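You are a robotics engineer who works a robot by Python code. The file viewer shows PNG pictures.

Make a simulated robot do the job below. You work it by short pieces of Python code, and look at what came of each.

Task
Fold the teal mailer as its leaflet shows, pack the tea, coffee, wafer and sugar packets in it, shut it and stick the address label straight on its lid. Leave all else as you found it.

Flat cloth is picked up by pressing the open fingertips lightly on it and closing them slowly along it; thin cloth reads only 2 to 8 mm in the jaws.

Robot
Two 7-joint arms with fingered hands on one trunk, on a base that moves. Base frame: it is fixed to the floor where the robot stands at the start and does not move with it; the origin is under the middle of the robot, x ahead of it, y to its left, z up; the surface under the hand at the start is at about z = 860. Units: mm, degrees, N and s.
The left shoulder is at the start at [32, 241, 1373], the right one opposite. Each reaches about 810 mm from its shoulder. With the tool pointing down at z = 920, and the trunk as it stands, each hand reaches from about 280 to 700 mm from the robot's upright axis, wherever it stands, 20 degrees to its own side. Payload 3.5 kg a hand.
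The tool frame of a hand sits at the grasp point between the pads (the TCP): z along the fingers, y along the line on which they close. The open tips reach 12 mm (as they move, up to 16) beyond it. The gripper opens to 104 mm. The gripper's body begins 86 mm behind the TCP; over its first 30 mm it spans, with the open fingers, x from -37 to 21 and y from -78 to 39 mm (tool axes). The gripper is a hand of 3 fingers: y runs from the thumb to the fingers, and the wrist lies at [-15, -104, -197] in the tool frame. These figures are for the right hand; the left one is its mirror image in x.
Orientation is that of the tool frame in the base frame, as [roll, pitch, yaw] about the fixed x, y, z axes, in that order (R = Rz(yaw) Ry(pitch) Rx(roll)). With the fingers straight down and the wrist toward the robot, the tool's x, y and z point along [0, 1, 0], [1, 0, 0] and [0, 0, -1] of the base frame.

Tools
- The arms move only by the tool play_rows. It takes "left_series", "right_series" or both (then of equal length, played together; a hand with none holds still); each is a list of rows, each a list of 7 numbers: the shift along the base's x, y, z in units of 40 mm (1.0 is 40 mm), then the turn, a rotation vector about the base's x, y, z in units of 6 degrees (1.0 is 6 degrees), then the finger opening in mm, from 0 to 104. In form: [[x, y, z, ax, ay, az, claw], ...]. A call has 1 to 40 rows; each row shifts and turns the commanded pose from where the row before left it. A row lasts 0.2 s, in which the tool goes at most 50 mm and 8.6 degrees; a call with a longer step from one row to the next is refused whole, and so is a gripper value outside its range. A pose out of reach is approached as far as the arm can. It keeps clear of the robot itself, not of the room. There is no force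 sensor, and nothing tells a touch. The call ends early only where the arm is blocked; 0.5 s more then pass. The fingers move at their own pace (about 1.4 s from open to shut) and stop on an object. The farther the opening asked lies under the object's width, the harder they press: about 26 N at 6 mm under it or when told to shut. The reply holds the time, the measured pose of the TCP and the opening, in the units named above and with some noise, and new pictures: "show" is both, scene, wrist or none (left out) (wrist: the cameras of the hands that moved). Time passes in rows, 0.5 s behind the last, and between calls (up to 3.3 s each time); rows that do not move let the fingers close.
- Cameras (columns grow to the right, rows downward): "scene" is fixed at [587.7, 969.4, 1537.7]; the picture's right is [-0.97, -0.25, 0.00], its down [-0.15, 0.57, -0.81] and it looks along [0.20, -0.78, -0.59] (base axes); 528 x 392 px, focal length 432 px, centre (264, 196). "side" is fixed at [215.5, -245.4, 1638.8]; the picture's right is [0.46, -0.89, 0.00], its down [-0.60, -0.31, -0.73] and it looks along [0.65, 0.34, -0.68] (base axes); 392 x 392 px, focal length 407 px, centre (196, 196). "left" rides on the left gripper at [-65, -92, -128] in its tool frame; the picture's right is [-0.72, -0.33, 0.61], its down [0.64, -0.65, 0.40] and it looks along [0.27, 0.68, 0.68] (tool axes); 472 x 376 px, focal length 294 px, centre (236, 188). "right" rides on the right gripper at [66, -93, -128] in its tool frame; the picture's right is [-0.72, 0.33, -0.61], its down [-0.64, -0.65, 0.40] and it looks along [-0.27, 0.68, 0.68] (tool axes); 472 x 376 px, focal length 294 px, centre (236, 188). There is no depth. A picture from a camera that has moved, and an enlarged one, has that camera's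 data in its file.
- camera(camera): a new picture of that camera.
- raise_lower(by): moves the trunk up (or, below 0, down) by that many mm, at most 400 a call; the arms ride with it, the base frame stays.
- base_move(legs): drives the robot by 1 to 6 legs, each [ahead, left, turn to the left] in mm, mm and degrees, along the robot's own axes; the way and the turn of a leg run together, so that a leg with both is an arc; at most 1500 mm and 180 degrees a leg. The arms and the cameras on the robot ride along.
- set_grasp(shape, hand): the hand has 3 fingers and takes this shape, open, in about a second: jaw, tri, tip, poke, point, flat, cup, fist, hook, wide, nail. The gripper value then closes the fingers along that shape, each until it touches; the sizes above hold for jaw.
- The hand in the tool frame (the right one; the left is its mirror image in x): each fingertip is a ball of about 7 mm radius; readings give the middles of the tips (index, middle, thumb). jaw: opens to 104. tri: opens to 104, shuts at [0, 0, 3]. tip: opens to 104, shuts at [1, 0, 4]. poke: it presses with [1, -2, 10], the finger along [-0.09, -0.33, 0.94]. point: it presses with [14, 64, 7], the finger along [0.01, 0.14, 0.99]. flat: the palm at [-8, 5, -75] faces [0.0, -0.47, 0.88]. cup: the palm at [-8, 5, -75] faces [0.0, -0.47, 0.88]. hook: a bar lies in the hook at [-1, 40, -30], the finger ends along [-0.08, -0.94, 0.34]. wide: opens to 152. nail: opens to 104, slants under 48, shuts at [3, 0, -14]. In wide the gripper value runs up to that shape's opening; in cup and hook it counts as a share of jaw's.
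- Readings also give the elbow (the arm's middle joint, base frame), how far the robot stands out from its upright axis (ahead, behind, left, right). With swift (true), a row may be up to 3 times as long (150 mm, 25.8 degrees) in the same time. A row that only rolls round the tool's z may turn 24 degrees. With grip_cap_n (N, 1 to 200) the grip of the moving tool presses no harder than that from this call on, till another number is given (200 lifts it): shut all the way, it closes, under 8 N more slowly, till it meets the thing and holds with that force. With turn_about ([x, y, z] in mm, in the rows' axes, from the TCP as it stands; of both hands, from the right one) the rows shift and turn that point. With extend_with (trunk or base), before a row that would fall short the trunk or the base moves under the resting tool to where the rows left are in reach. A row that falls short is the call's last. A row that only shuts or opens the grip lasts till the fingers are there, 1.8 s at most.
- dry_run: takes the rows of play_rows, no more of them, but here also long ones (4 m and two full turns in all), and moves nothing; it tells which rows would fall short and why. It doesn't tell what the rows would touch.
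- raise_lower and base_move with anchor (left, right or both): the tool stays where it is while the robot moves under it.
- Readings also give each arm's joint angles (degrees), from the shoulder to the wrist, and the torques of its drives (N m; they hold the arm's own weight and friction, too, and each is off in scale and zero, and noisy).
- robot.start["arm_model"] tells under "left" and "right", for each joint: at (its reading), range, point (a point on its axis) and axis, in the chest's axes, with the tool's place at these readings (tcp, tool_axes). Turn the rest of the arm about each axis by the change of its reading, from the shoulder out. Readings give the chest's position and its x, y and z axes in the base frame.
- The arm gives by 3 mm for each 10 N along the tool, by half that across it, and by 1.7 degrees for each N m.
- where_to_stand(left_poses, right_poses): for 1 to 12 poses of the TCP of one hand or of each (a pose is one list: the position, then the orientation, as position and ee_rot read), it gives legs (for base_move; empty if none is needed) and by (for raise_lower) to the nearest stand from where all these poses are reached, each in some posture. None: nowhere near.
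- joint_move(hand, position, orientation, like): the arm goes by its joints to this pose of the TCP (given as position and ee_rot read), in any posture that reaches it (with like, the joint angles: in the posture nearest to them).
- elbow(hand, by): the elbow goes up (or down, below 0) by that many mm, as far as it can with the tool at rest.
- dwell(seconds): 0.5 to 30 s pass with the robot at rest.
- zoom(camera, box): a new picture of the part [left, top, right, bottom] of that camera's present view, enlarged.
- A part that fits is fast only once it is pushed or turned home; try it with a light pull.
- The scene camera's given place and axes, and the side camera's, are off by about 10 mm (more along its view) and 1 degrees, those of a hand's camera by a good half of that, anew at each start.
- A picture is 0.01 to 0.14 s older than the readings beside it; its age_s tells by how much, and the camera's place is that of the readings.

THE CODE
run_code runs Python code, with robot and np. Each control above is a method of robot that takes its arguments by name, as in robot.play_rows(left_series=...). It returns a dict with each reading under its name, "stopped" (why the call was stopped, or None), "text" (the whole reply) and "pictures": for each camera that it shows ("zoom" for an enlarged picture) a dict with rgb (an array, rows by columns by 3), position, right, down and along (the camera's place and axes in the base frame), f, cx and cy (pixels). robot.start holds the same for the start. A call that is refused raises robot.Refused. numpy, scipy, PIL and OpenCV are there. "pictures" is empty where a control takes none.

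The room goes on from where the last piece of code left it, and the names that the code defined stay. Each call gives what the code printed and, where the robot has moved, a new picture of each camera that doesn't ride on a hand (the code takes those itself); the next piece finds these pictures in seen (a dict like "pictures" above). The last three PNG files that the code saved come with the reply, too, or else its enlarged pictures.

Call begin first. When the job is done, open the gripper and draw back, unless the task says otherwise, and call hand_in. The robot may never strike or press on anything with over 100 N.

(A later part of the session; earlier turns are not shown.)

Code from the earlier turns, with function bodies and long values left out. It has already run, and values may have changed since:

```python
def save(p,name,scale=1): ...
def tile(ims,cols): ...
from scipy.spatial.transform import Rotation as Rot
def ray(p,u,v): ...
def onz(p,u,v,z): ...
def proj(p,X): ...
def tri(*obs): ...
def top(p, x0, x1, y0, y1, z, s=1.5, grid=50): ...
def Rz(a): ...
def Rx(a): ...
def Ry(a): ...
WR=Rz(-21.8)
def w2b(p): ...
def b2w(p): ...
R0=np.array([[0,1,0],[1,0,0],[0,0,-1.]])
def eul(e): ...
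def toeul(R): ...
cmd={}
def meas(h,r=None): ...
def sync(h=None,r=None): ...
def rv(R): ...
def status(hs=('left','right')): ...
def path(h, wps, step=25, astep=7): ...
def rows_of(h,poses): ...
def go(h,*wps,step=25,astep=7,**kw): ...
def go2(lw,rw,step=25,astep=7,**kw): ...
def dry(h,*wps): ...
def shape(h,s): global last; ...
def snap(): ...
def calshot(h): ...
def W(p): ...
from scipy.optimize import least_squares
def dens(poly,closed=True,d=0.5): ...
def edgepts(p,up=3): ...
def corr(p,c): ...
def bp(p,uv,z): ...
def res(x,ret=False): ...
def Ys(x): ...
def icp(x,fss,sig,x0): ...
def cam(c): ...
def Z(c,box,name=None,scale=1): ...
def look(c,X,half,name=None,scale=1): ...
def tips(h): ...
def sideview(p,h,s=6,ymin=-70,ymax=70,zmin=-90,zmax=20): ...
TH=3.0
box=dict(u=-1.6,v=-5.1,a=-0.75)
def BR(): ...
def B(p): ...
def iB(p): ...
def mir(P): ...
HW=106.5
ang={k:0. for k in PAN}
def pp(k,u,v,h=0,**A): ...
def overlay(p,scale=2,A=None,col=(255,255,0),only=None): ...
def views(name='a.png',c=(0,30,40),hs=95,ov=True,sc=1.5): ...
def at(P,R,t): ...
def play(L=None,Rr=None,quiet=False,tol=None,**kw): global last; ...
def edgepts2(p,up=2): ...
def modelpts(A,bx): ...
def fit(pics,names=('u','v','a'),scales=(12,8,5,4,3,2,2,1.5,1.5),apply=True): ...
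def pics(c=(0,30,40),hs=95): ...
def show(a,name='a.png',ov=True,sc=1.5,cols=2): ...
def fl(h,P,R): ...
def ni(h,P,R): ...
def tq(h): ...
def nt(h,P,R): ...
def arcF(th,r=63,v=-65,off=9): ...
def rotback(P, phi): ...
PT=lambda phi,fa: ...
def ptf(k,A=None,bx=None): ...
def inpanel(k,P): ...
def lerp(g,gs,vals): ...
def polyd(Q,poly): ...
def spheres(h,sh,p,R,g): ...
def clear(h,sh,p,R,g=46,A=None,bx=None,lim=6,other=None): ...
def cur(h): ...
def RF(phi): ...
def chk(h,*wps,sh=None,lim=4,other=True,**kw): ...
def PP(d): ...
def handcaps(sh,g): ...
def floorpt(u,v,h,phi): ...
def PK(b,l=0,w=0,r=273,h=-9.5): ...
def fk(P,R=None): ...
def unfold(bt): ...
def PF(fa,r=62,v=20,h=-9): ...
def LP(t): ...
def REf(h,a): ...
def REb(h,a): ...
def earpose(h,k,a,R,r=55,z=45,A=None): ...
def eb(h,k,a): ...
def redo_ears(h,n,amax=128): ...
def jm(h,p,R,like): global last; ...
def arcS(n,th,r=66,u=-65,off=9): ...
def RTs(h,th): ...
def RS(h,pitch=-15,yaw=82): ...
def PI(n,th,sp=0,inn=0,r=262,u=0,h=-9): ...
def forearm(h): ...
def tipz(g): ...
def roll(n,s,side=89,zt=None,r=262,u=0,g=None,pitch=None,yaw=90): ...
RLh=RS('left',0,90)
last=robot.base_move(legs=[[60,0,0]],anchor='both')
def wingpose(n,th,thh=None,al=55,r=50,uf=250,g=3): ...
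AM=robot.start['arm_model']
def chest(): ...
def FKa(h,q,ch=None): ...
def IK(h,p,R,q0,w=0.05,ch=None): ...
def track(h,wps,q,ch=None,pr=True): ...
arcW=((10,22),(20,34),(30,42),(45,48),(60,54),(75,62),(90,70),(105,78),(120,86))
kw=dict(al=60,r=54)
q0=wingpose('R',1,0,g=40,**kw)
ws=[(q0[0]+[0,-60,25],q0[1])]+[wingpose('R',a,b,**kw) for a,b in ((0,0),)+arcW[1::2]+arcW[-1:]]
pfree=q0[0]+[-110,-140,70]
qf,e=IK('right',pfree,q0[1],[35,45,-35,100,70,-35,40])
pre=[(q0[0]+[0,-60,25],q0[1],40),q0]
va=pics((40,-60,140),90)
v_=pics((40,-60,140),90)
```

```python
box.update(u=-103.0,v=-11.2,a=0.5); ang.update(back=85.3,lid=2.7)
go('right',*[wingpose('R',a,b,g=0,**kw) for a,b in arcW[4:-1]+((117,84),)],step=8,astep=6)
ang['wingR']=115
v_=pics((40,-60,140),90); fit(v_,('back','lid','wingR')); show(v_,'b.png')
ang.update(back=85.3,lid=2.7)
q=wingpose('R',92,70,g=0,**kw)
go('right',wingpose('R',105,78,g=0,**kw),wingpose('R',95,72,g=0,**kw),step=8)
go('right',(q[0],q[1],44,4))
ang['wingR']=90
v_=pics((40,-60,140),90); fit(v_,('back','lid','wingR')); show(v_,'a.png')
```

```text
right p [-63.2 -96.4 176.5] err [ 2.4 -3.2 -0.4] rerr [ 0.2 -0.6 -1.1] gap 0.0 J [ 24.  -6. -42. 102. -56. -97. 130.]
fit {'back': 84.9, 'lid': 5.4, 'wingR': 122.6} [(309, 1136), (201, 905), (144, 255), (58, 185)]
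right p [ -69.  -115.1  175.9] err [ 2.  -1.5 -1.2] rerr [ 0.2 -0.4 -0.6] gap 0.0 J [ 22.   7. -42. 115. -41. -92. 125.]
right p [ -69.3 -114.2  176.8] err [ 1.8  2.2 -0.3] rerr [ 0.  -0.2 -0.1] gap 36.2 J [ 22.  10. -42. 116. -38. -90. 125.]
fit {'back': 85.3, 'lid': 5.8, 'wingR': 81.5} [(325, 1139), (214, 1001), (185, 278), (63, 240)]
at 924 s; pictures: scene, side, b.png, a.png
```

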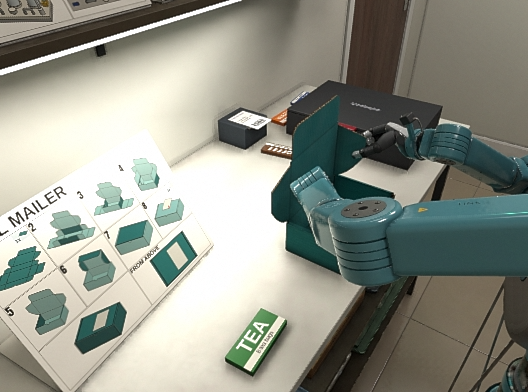

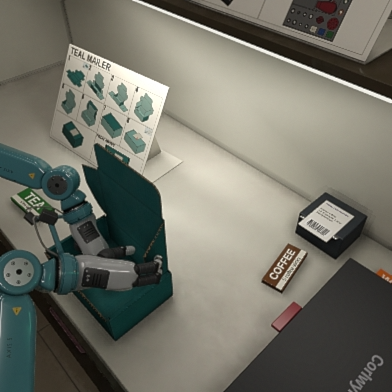

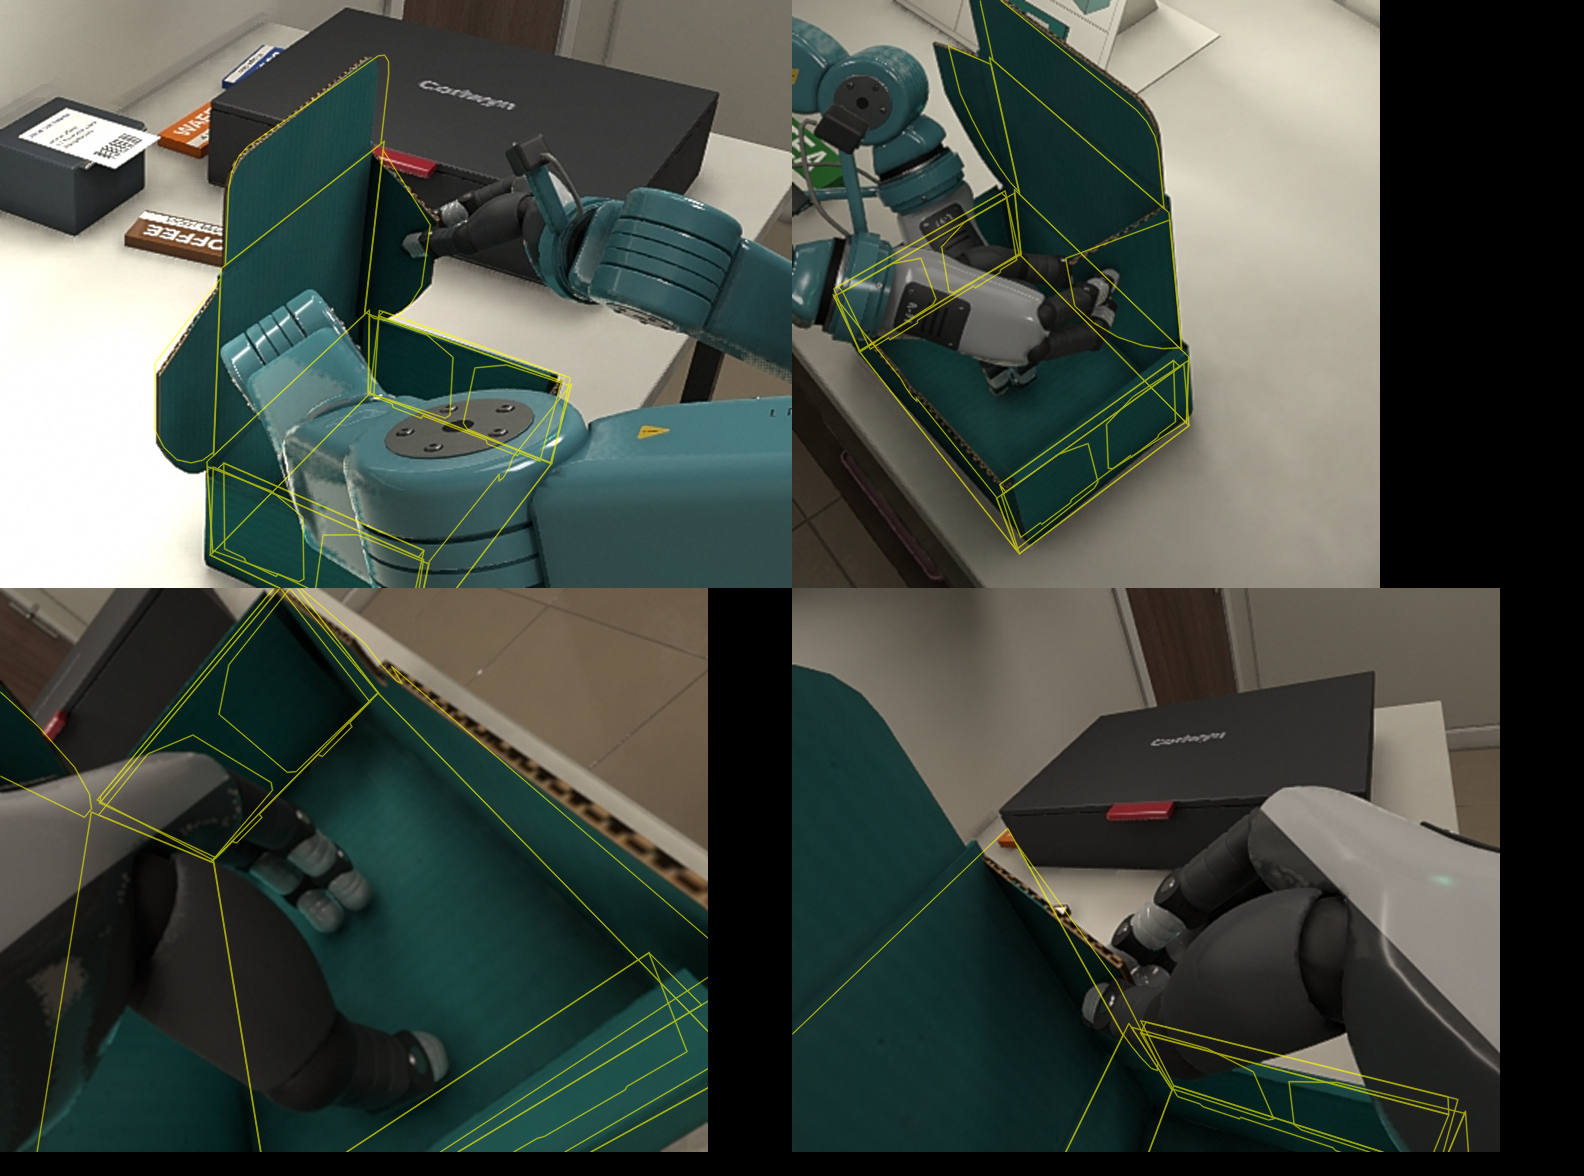

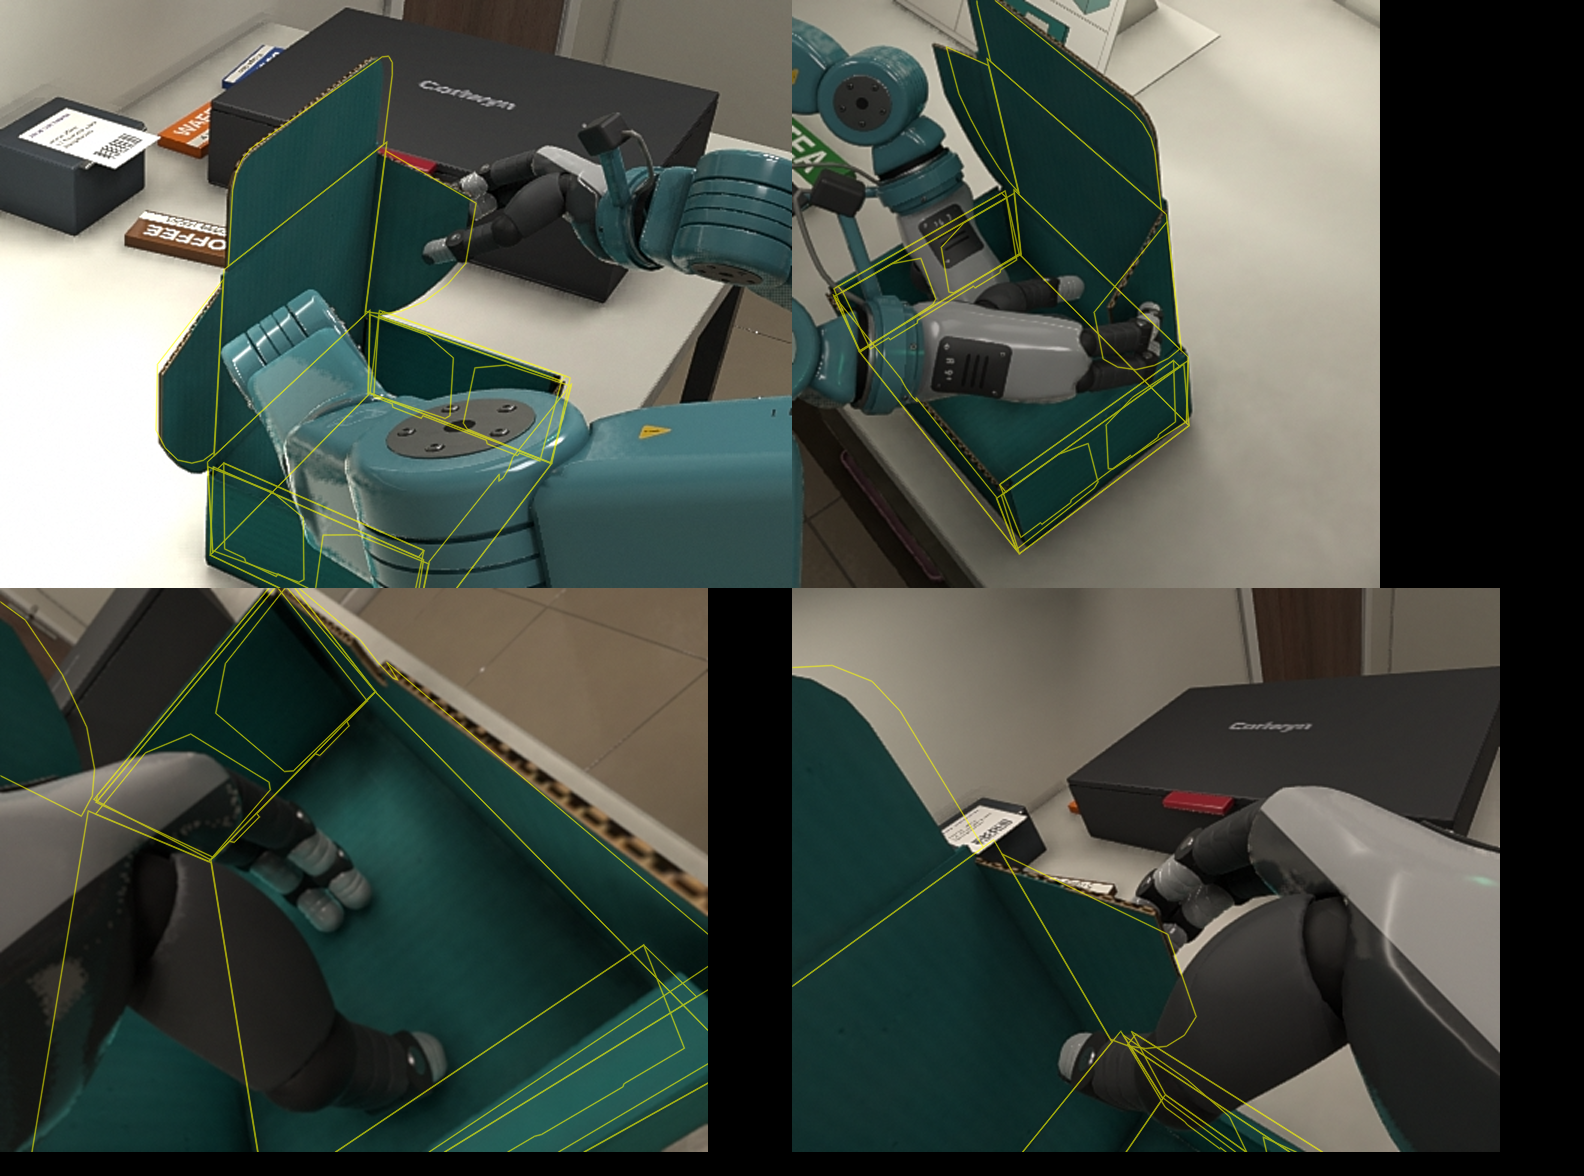

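```python
fit(v_,('u','v','a','back','lid','wingR','tuck','front')); fit(v_,('u','v','a','back','lid','wingR','tuck','front'),scales=(5,4,3,2,1.5)); show(v_,'a.png'); print(clear(*cur('right'),lim=15))
```

```text
fit {'u': -99.6, 'v': -6.4, 'a': 3.0, 'back': 88.2, 'lid': 2.4, 'wingR': 73.5, 'tuck': -0.2, 'front': 87.6} [(481, 1139), (347, 1001), (203, 278), (212, 240)]
fit {'u': -99.6, 'v': -6.4, 'a': 3.0, 'back': 88.4, 'lid': 2.2, 'wingR': 73.6, 'tuck': 0.0, 'front': 87.6} [(485, 1139), (352, 1001), (203, 278), (212, 240)]
{'middletip/wingR': 9, 'indextip/wingR': 9}
at 924 s; pictures: a.png
```

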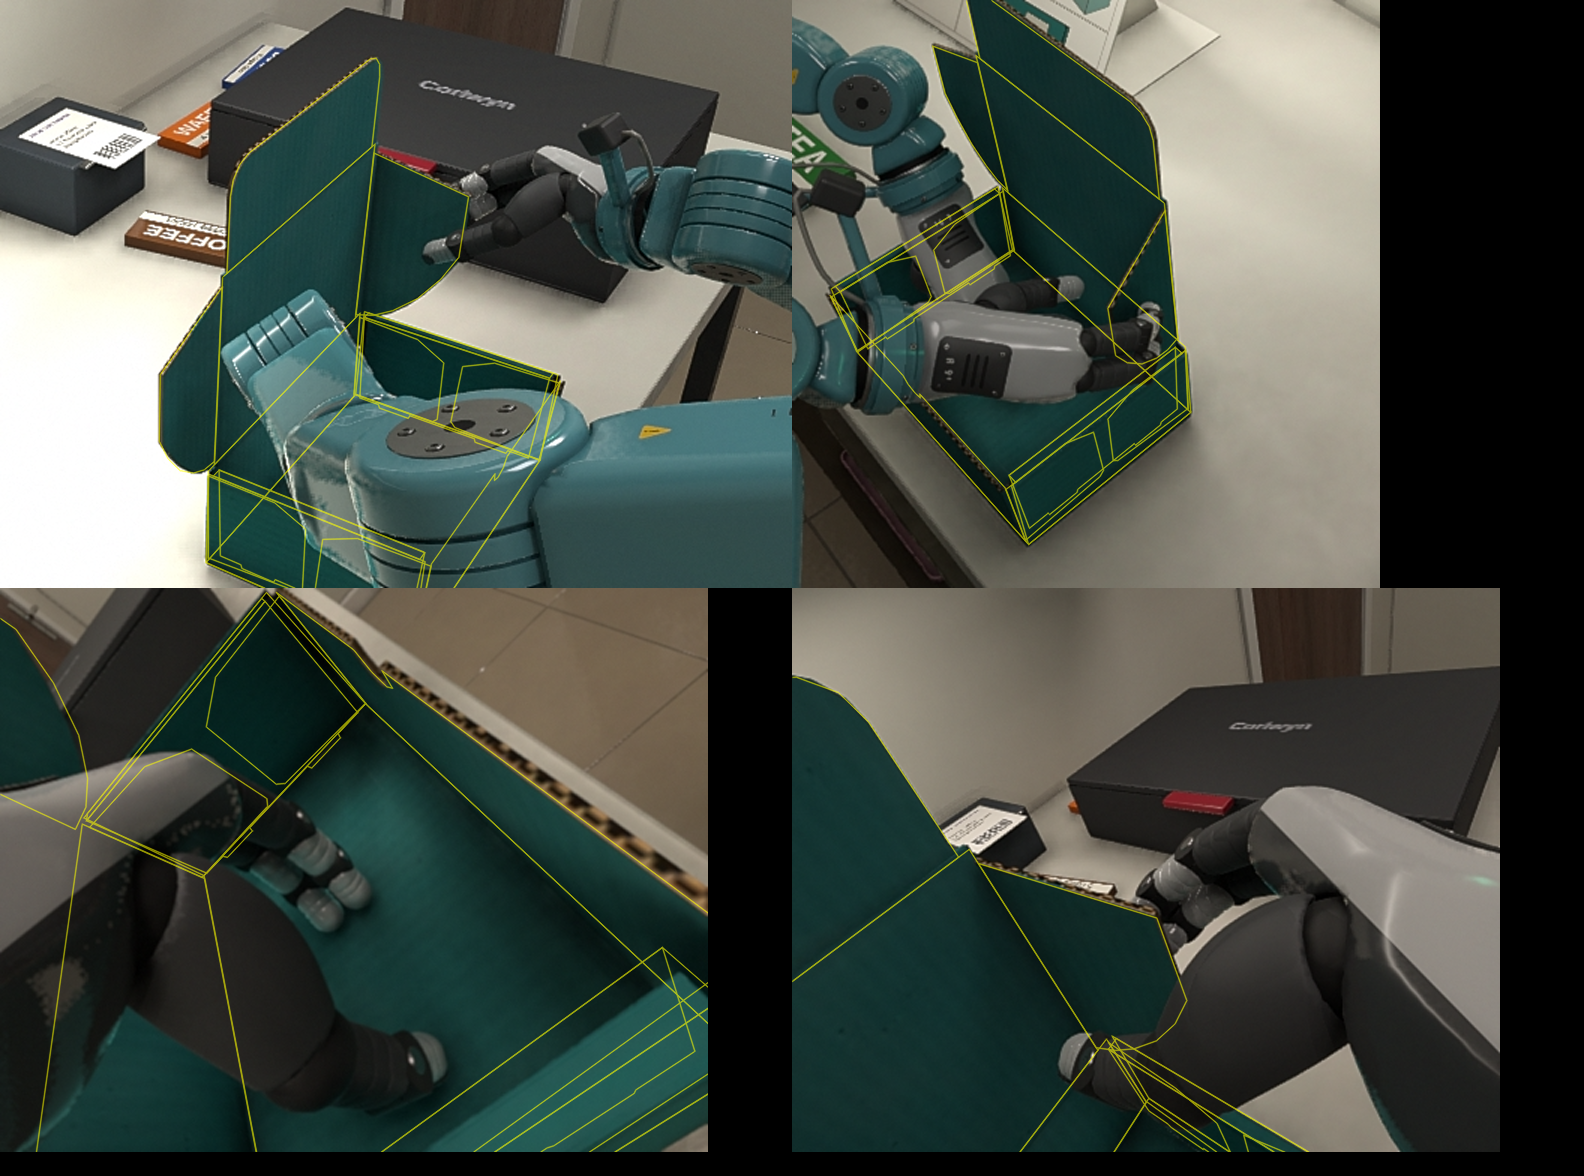

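```python
def wedge(n,th,r=50,uf=250,al=60,back=9.5):
    sg=1 if n=='L' else -1
    Pt=pp('wing'+n,uf,sg*(HW+r),-8.5,**{'wing'+n:th})
    R=BR()@Ry(90-ang['back']-ang['lid'])@Rx(-sg*al)@R0
    Rl,tl=ptf('lid'); hgt=((Pt-tl)@Rl)[2]-TH/2
    g=hgt+back-14
    return (at(Pt,R,[0,-g/2-7,3.5]),R,float(g))
p,R,g=cmd['right']
s0=wedge('R',60)
w=[(p-R[:,2]*35,R,44),(s0[0]+[-55,-60,25],wingpose('R',0,35,al=60)[1],60),(s0[0]+[0,-45,20],s0[1],55),(s0[0],s0[1],s0[2]+6)]
print(chk('right',*w,lim=12)); 
ww=[wedge('R',t) for t in (75,90,105,115,126)]
print(dry('right',*w,*ww))
for t,x in zip((75,90,105,115,126),ww): print(t,x[0],round(x[2]),clear('right','jaw',*x,A={'wingR':t},lim=8,other=cur('left')))
```

```text
{'middletip/wingR': (9, 0), 'indextip/wingR': (10, 0), 'thumbtip/wingR': (11, 20)}
every row is in reach
right fingertips at the last pose, as now bent (base frame): [[670.0, 65.0, 1039.0], [666.0, 58.0, 1024.0], [612.0, 82.0, 1033.0]]
75 [ -32.1 -133.7  175.5] 42 {'thumbtip/wingR': 0}
90 [ -34.8 -121.2  175.5] 45 {'indextip/lid': 2, 'indextip/wingR': 2, 'thumbtip/wingR': 0}
105 [ -35.7 -108.   175.5] 46 {'middletip/lid': 1, 'indextip/lid': 1, 'middletip/wingR': 1, 'indextip/wingR': 4, 'thumbtip/wingR': 0}
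115 [-35.4 -99.2 175.5] 44 {'middletip/lid': 1, 'indextip/lid': 1, 'middletip/wingR': 4, 'thumbtip/wingR': 0}
126 [-34.1 -90.1 175.5] 41 {'middletip/lid': 1, 'indextip/lid': 1, 'thumbtip/wingR': 0}
at 924 s; pictures: scene, side
```

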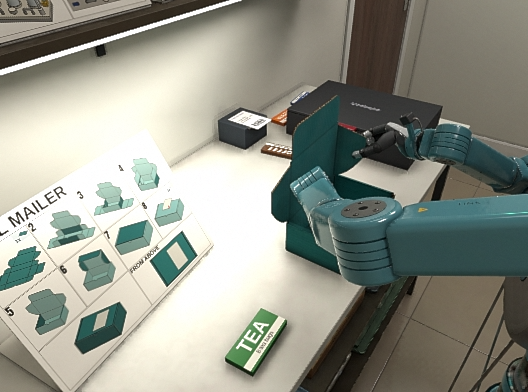

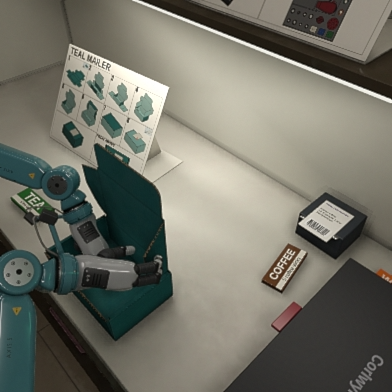

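```python
w[-1]=(s0[0],s0[1],44); w[-2]=(w[-2][0],w[-2][1],44)
go('right',*w,grip_cap_n=200)
def pushwing(n,ths,hold=8,g=44):
    h='right' if n=='R' else 'left'
    ww=[(wedge(n,t)[0],wedge(n,t)[1],g) for t in ths]
    go(h,*ww,(*ww[-1],hold),step=8)
    return ww
ww=pushwing('R',(75,90,105,115,124))
b0=dict(box); a0=dict(ang)
ang['wingR']=122
va=pics((40,-60,140),90); fit(va,('u','v','a','back','lid','wingR')); show(va,'b.png')
go('right',*ww[::-1][1:],(s0[0],s0[1],44),step=12)
ang['wingR']=90
v_=pics((40,-60,140),90); fit(v_,('u','v','a','back','lid','wingR')); show(v_,'a.png')
```

```text
right p [ -26.4 -142.8  175.7] err [1.6 1.9 0.1] rerr [ 0.3 -0.3 -0.3] gap 43.1 J [ 51.  49. -58.  87. 106. -27.  23.]
right p [-33.4 -91.  177. ] err [1.  0.7 1.5] rerr [ 0.3 -0.3 -0.3] gap 43.7 J [ 57.  46. -67.  91.  91. -20.  42.]
fit {'u': -99.4, 'v': -7.5, 'a': 2.7, 'back': 88.7, 'lid': 0.9, 'wingR': 124.5} [(459, 1176), (325, 1003), (215, 267), (432, 532)]
right p [ -27.2 -142.7  174.5] err [ 0.9  2.  -1.1] rerr [ 0.3 -0.3 -0.3] gap 43.9 J [ 52.  49. -58.  88. 106. -26.  24.]
fit {'u': -99.5, 'v': -6.9, 'a': 2.7, 'back': 88.3, 'lid': 1.3, 'wingR': 86.3} [(474, 1095), (369, 1134), (216, 293), (341, 441)]
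at 933 s; pictures: scene, side, b.png, a.png
```

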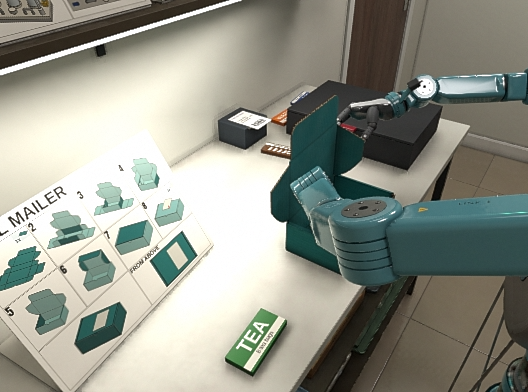

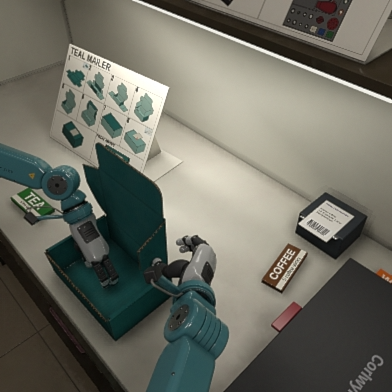

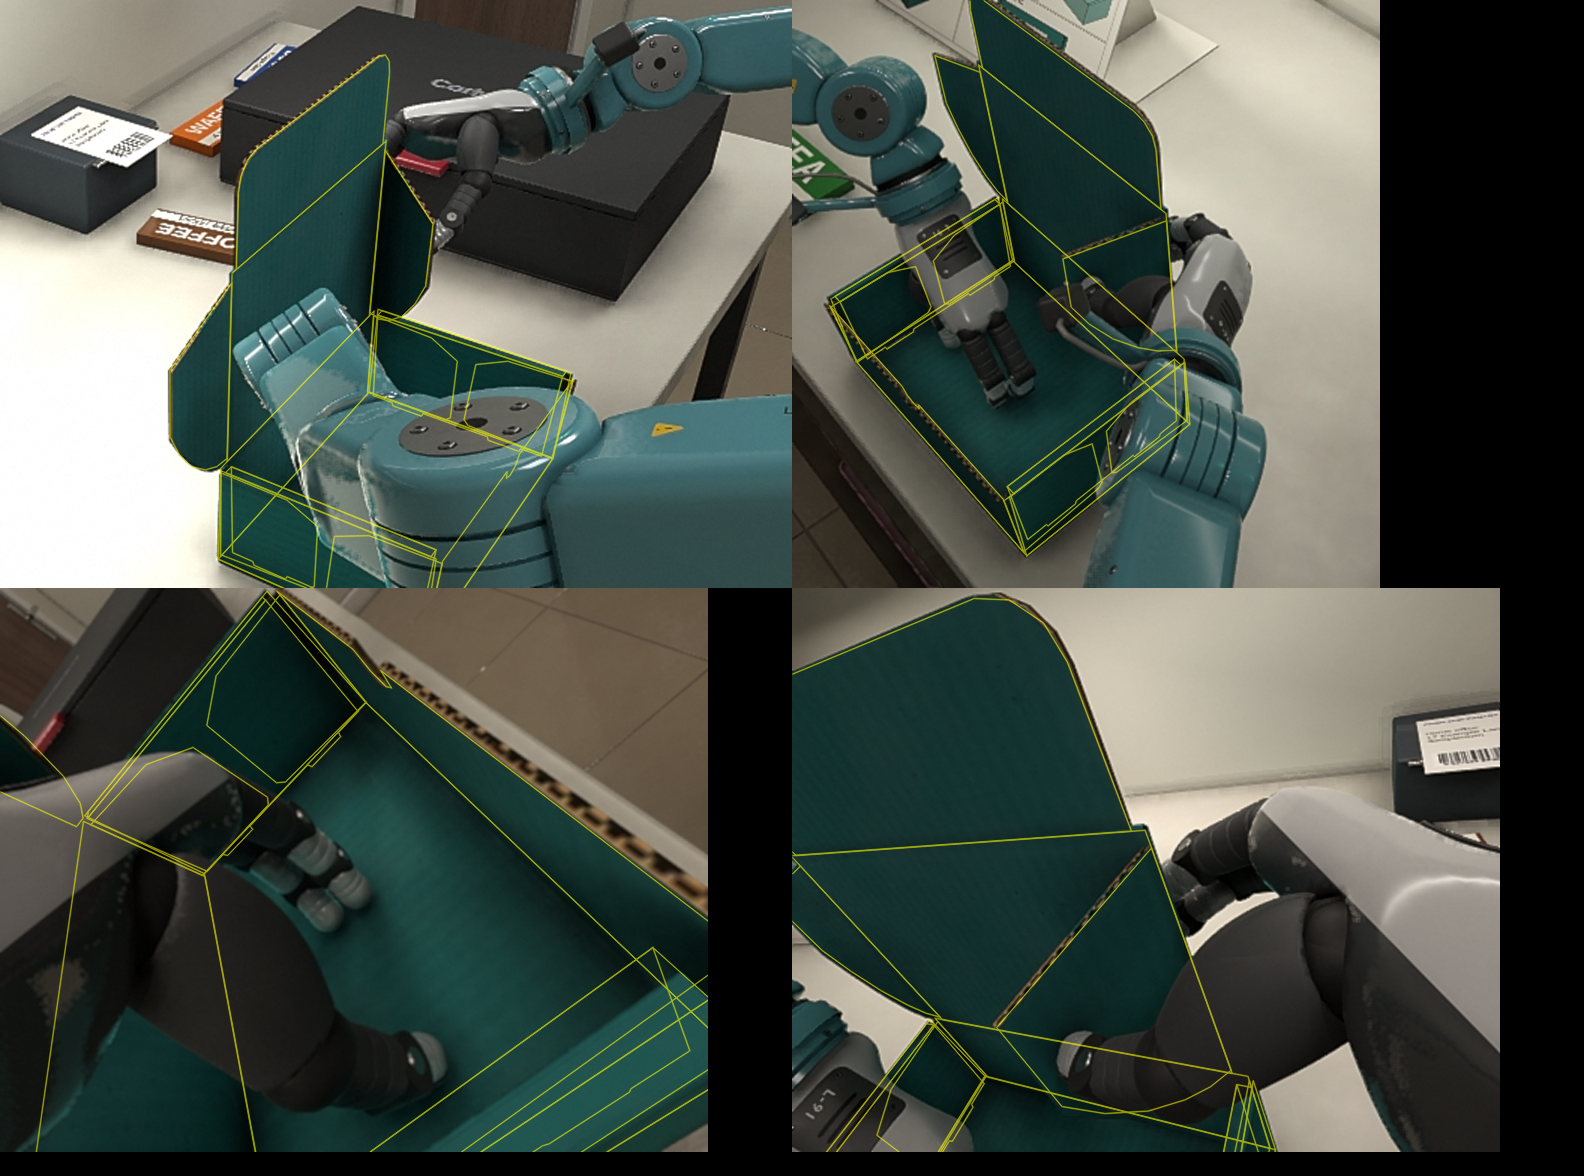

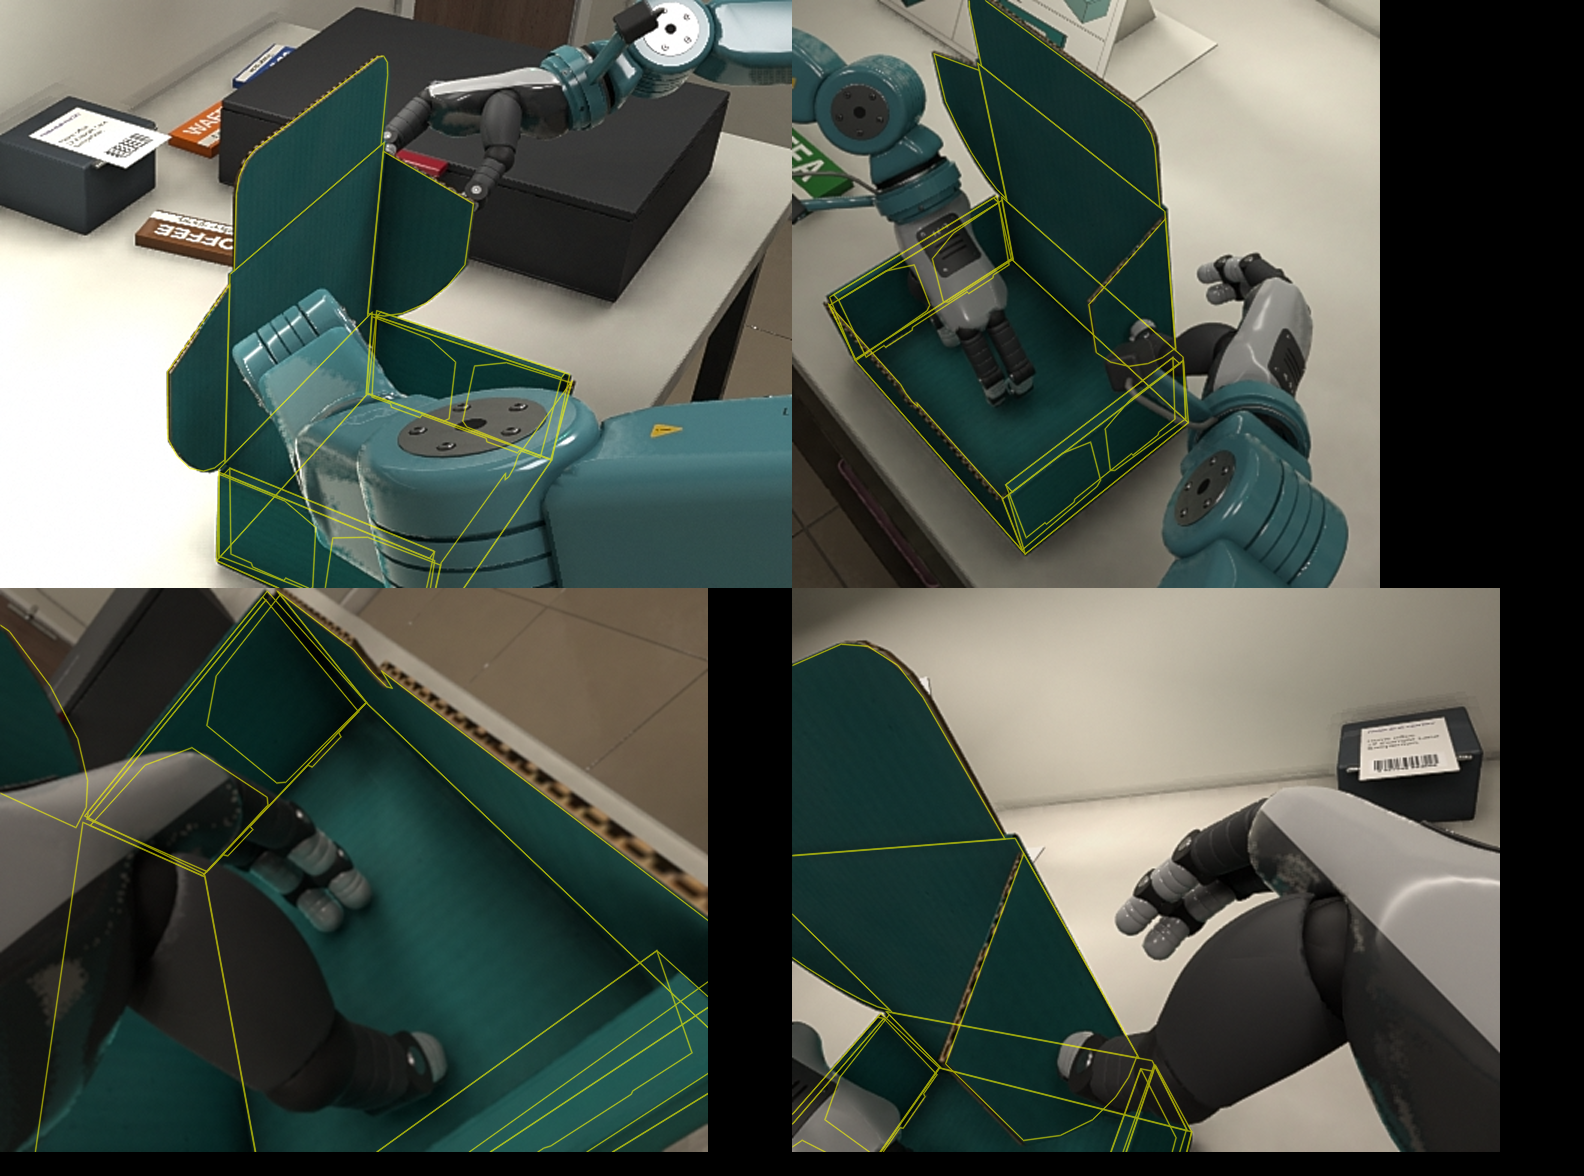

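```python
ww=pushwing('R',(90,105,115,124,129))
go('right',*ww[::-1][1:],(s0[0],s0[1],44),step=14)
ang['wingR']=89
v_=pics((40,-60,140),90); fit(v_,('u','v','a','back','lid','wingR'))
X=B([70,-108,88])
show([look('right',X,40),look('scene',X,20),look('side',X,20),look('left',X,40)],'a.png',ov=False)
```

```text
right p [-32.5 -86.8 175.1] err [ 0.   1.8 -0.7] rerr [ 0.  -0.1  0.2] gap 43.2 J [ 58.  46. -69.  90.  91. -20.  43.]
right p [ -27.4 -142.4  175.3] err [ 0.7  2.3 -0.3] rerr [ 0.6  0.  -0.3] gap 44.7 J [ 52.  49. -59.  87. 108. -26.  23.]
fit {'u': -99.5, 'v': -6.9, 'a': 2.6, 'back': 88.8, 'lid': 0.6, 'wingR': 95.7} [(484, 1130), (385, 1144), (220, 312), (359, 444)]
at 938 s; pictures: scene, side, a.png
```

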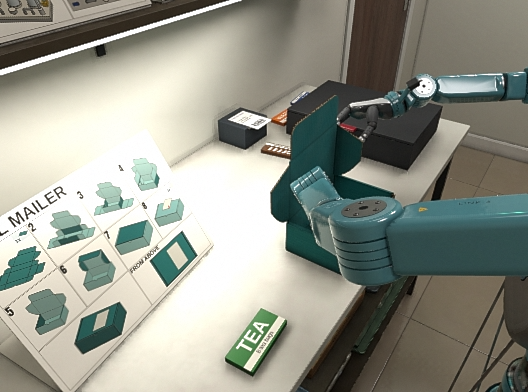

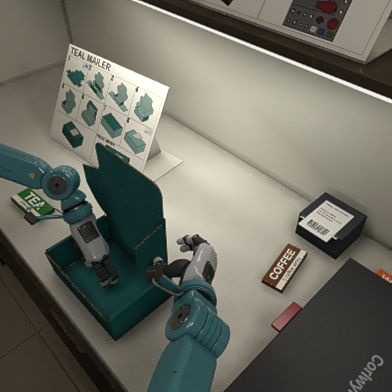

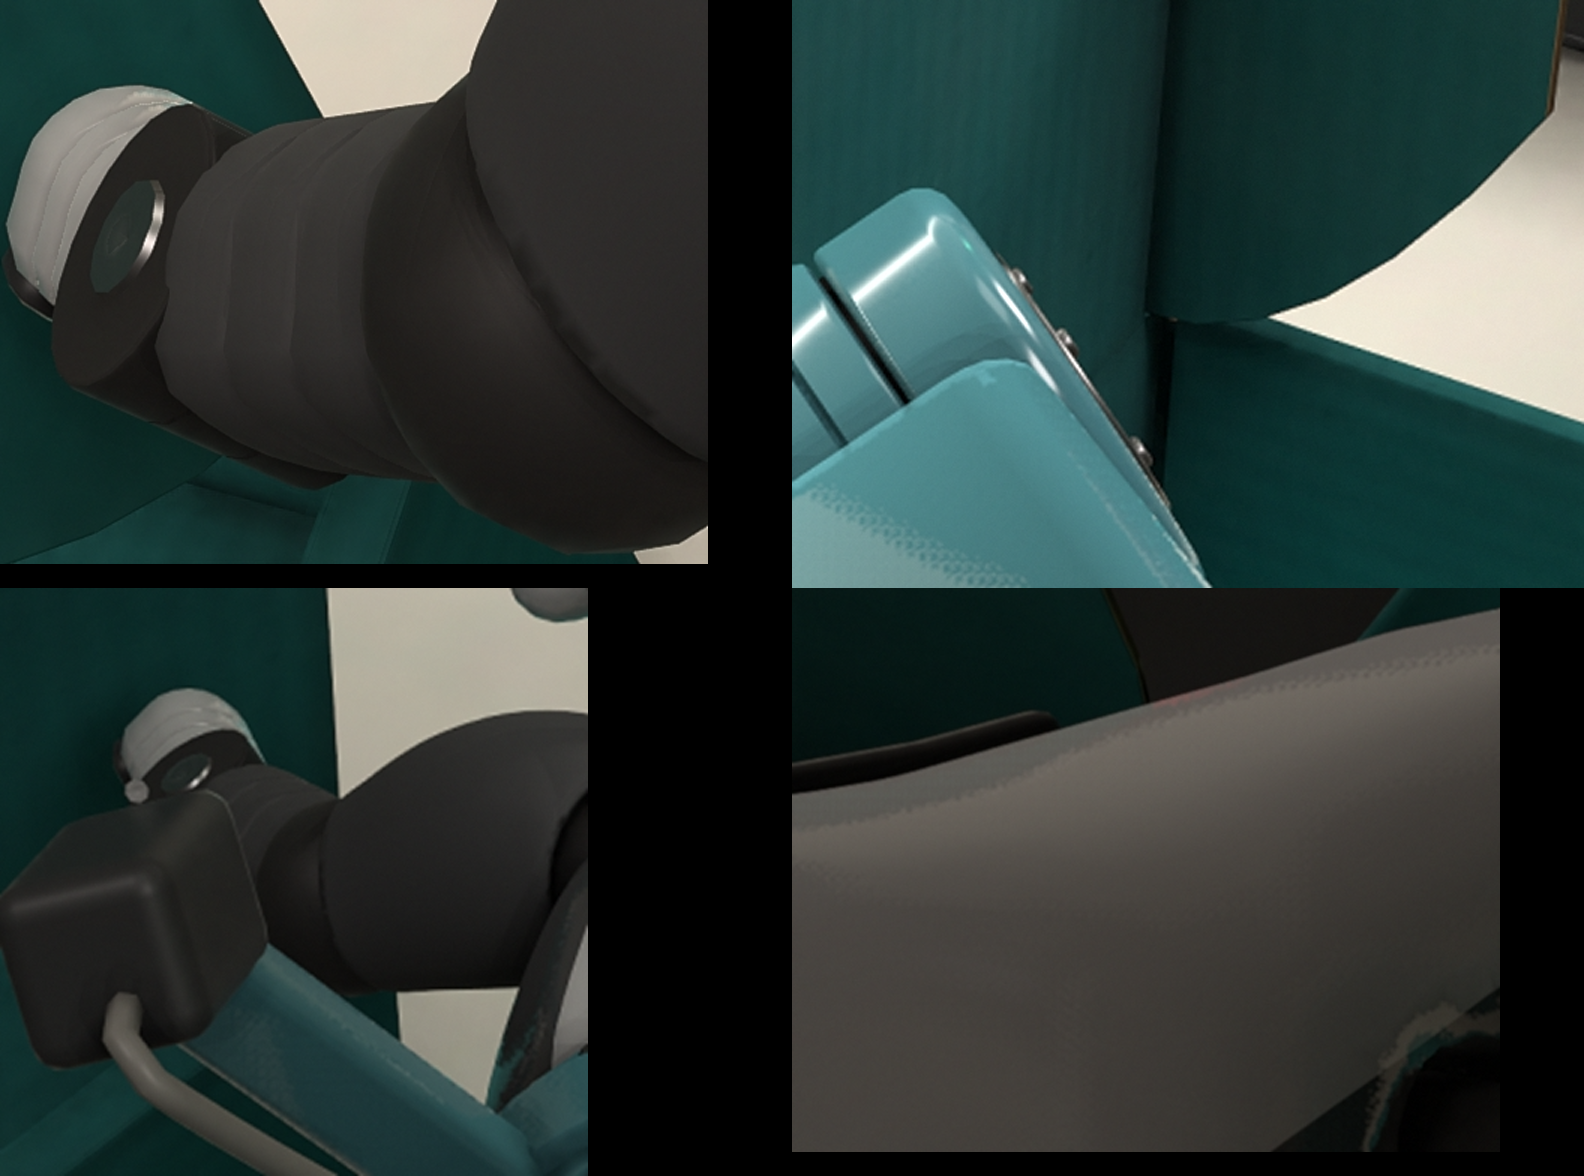

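```python
p,R,g=cmd['right']
go('right',(p+[-60,-70,10],R,60))
q0=wingpose('L',0,0,g=40,**kw)
pfree=q0[0]+[-110,130,70]
wl=[(B([-8,38,30]),RLh,60),(B([-20,38,115]),RLh,60),(B([-40,200,170]),RS('left',0,70),50),(pfree,RS('left',0,50),40)]
print(chk('left',*wl,lim=10),dry('left',*wl))
go('left',*wl)
qf,e=IK('left',pfree,q0[1],[10,57,7,101,-104,-60,-24]); print(qf,e)
qf2,e=IK('left',pfree,q0[1],[10,57,7,101,104,-60,24]); print(qf2,e)
RH=RS('right',0,62)
wr_=[(B([-45,-150,175]),RH,70),(B([-28,-20,130]),RH,85),(B([-14,-20,30]),RH,90),(B([-14,-20,6]),RH,90)]
print(chk('right',*wr_,lim=14),dry('right',*wr_))
track('right',wr_,last['right_joint angles']);
```

```text
right p [ -85.6 -212.4  184.7] err [ 2.5  2.3 -0.9] rerr [ 0.5  0.  -0.3] gap 57.8 J [ 40.  65. -50.  99. 121. -26.  12.]
{'middletip/floor': (5, 0), 'indextip/floor': (5, 0), 'thumbtip/floor': (6, 0), 'wrist/lid': (9, 1), 'wrist/wingL': (-1, 0), 'middletip/table': (8, 0), 'indextip/table': (8, 0), 'thumbtip/table': (9, 0)} every row is in reach
left fingertips at the last pose, as now bent (base frame): [[690.0, 425.0, 1103.0], [706.0, 430.0, 1103.0], [669.0, 495.0, 1102.0]]
left p [-138.7  288.1  245.9] err [-1.8 -1.6  0.4] rerr [-0.2 -0.2  0.2] gap 40.4 J [104.  72. -98. 110. -78.  54. 166.]
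[ -32.   112.6    2.8  107.6 -144.1  -26.   -58.6] 0.05976442306447707
[  8.   55.5   6.2 107.6  99.7 -55.1  28.5] 0.021465034833995554
{'middletip/wingR': (11, 14), 'middle/wingR': (9, 14), 'flange/wingR': (7, 34), 'wrist/wingR': (3, 36), 'middletip/floor': (-7, 36), 'indextip/floor': (-7, 36), 'thumbtip/floor': (-6, 36), 'middletip/table': (-4, 36), 'indextip/table': (-4, 36), 'thumbtip/table': (-3, 36), 'index/floor': (4, 36), 'middle/floor': (4, 36), 'thumb/floor': (12, 36), 'index/table': (7, 36), 'middle/table': (7, 36)} every row is in reach
right fingertips at the last pose, as now bent (base frame): [[614.0, 187.0, 861.0], [625.0, 174.0, 861.0], [563.0, 131.0, 862.0]]
[ 66.  53. -65. 111.  83. -61. -12.] 0.1 elbow [-354. -467.  341.]
[ 66.  31. -71. 101.  66. -60.   1.] 0.0 elbow [-295. -372.  302.]
[ 58.  27. -75.  88.  63. -49.  -8.] 0.0 elbow [-309. -352.  263.]
[ 56.  26. -76.  84.  63. -46. -10.] 0.0 elbow [-312. -346.  254.]
at 943 s; pictures: scene, side
```

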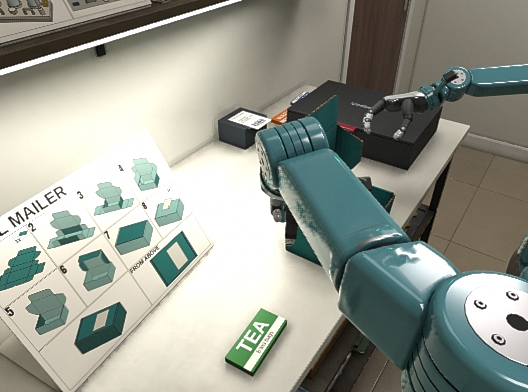

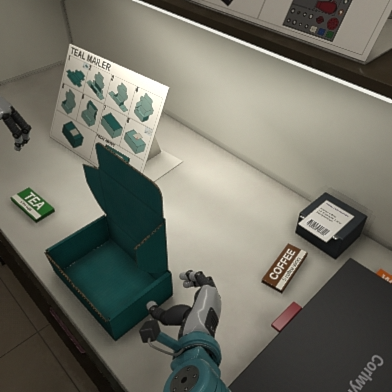

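```python
jm('left',pfree,q0[1],qf2)
v_=pics((30,0,120),110); fit(v_,('u','v','a','back','lid','wingR','wingL','front'))
RH=RS('right',0,55)
wr_=[(B([-60,-150,175]),RH,70),(B([-40,-20,130]),RH,85),(B([-18,-12,90]),RH,90),(B([-16,-12,30]),RH,90),(B([-16,-12,6]),RH,90)]
print(chk('right',*wr_,lim=14),dry('right',*wr_))
go('right',*wr_[:-1]); go('right',wr_[-1],step=10)
arcW=((10,22),(20,34),(30,42),(45,50),(60,60),(75,69),(85,75))
q0=wingpose('L',ang['wingL'],0,g=40,**kw)
pre=[(q0[0]+[0,60,25],q0[1],40),q0]
print(chk('left',*pre,lim=12)); print(dry('left',*pre,*[wingpose('L',a,b,**kw) for a,b in arcW]))
print(clear('left','jaw',*wingpose('L',85,75,**kw),A={'wingL':85},other=cur('right'),lim=40))
go('left',pre[0])
v_=pics((30,0,120),110); fit(v_,('u','v','a','back','lid','wingR','wingL','front')); show(v_,'a.png')
```

```text
left p [-136.4  290.3  245.6] err [0.5 0.7 0.1] rerr [-0.2 -0.2  0.1] gap 40.5 J [  8.  56.   6. 107. 100. -55.  28.]
fit {'u': -98.8, 'v': -7.3, 'a': 2.4, 'back': 88.8, 'lid': 0.9, 'wingR': 96.3, 'wingL': 1.2, 'front': 87.5} [(527, 1122), (394, 904), (301, 664), (414, 473)]
{'middletip/floor': (-7, 37), 'indextip/floor': (-7, 37), 'thumbtip/floor': (-6, 37), 'wrist/wingR': (11, 37), 'middletip/table': (-4, 37), 'indextip/table': (-4, 37), 'thumbtip/table': (-3, 37), 'index/floor': (4, 37), 'middle/floor': (4, 37), 'thumb/floor': (12, 37), 'index/table': (7, 37), 'middle/table': (7, 37)} every row is in reach
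right fingertips at the last pose, as now bent (base frame): [[619.0, 191.0, 861.0], [629.0, 177.0, 861.0], [561.0, 142.0, 862.0]]
right p [-113.5  -19.    28.2] err [ 0.8  1.  -1.8] rerr [ 0.2  0.3 -0.1] gap 87.1 J [ 58.  26. -76.  89.  55. -49.   5.]
right p [-110.3  -19.4   14. ] err [4.  0.6 8. ] rerr [ 1.  -0.5 -0. ] gap 87.7 J [ 56.  25. -76.  86.  54. -46.   4.]
{}
every row is in reach
left fingertips at the last pose, as now bent (base frame): [[688.0, 286.0, 1039.0], [681.0, 291.0, 1024.0], [654.0, 243.0, 1034.0]]
{'middletip/wingL': 1, 'thumbtip/wingL': 0, 'index/wingL': 13, 'indextip/wingL': -1, 'middle/wingL': 15, 'thumb/wingL': 7}
left p [-26.4 214.6 198.2] err [ 0.8 -4.3 -2.3] rerr [ 0.2  0.5 -0. ] gap 40.5 J [ 35.  38. -18.  86.  86. -53.  26.]
fit {'u': -99.9, 'v': -6.8, 'a': 2.4, 'back': 87.8, 'lid': 2.0, 'wingR': 95.4, 'wingL': 1.2, 'front': 88.2} [(406, 1441), (377, 890), (155, 295), (294, 490)]
at 956 s; pictures: scene, side, a.png
```

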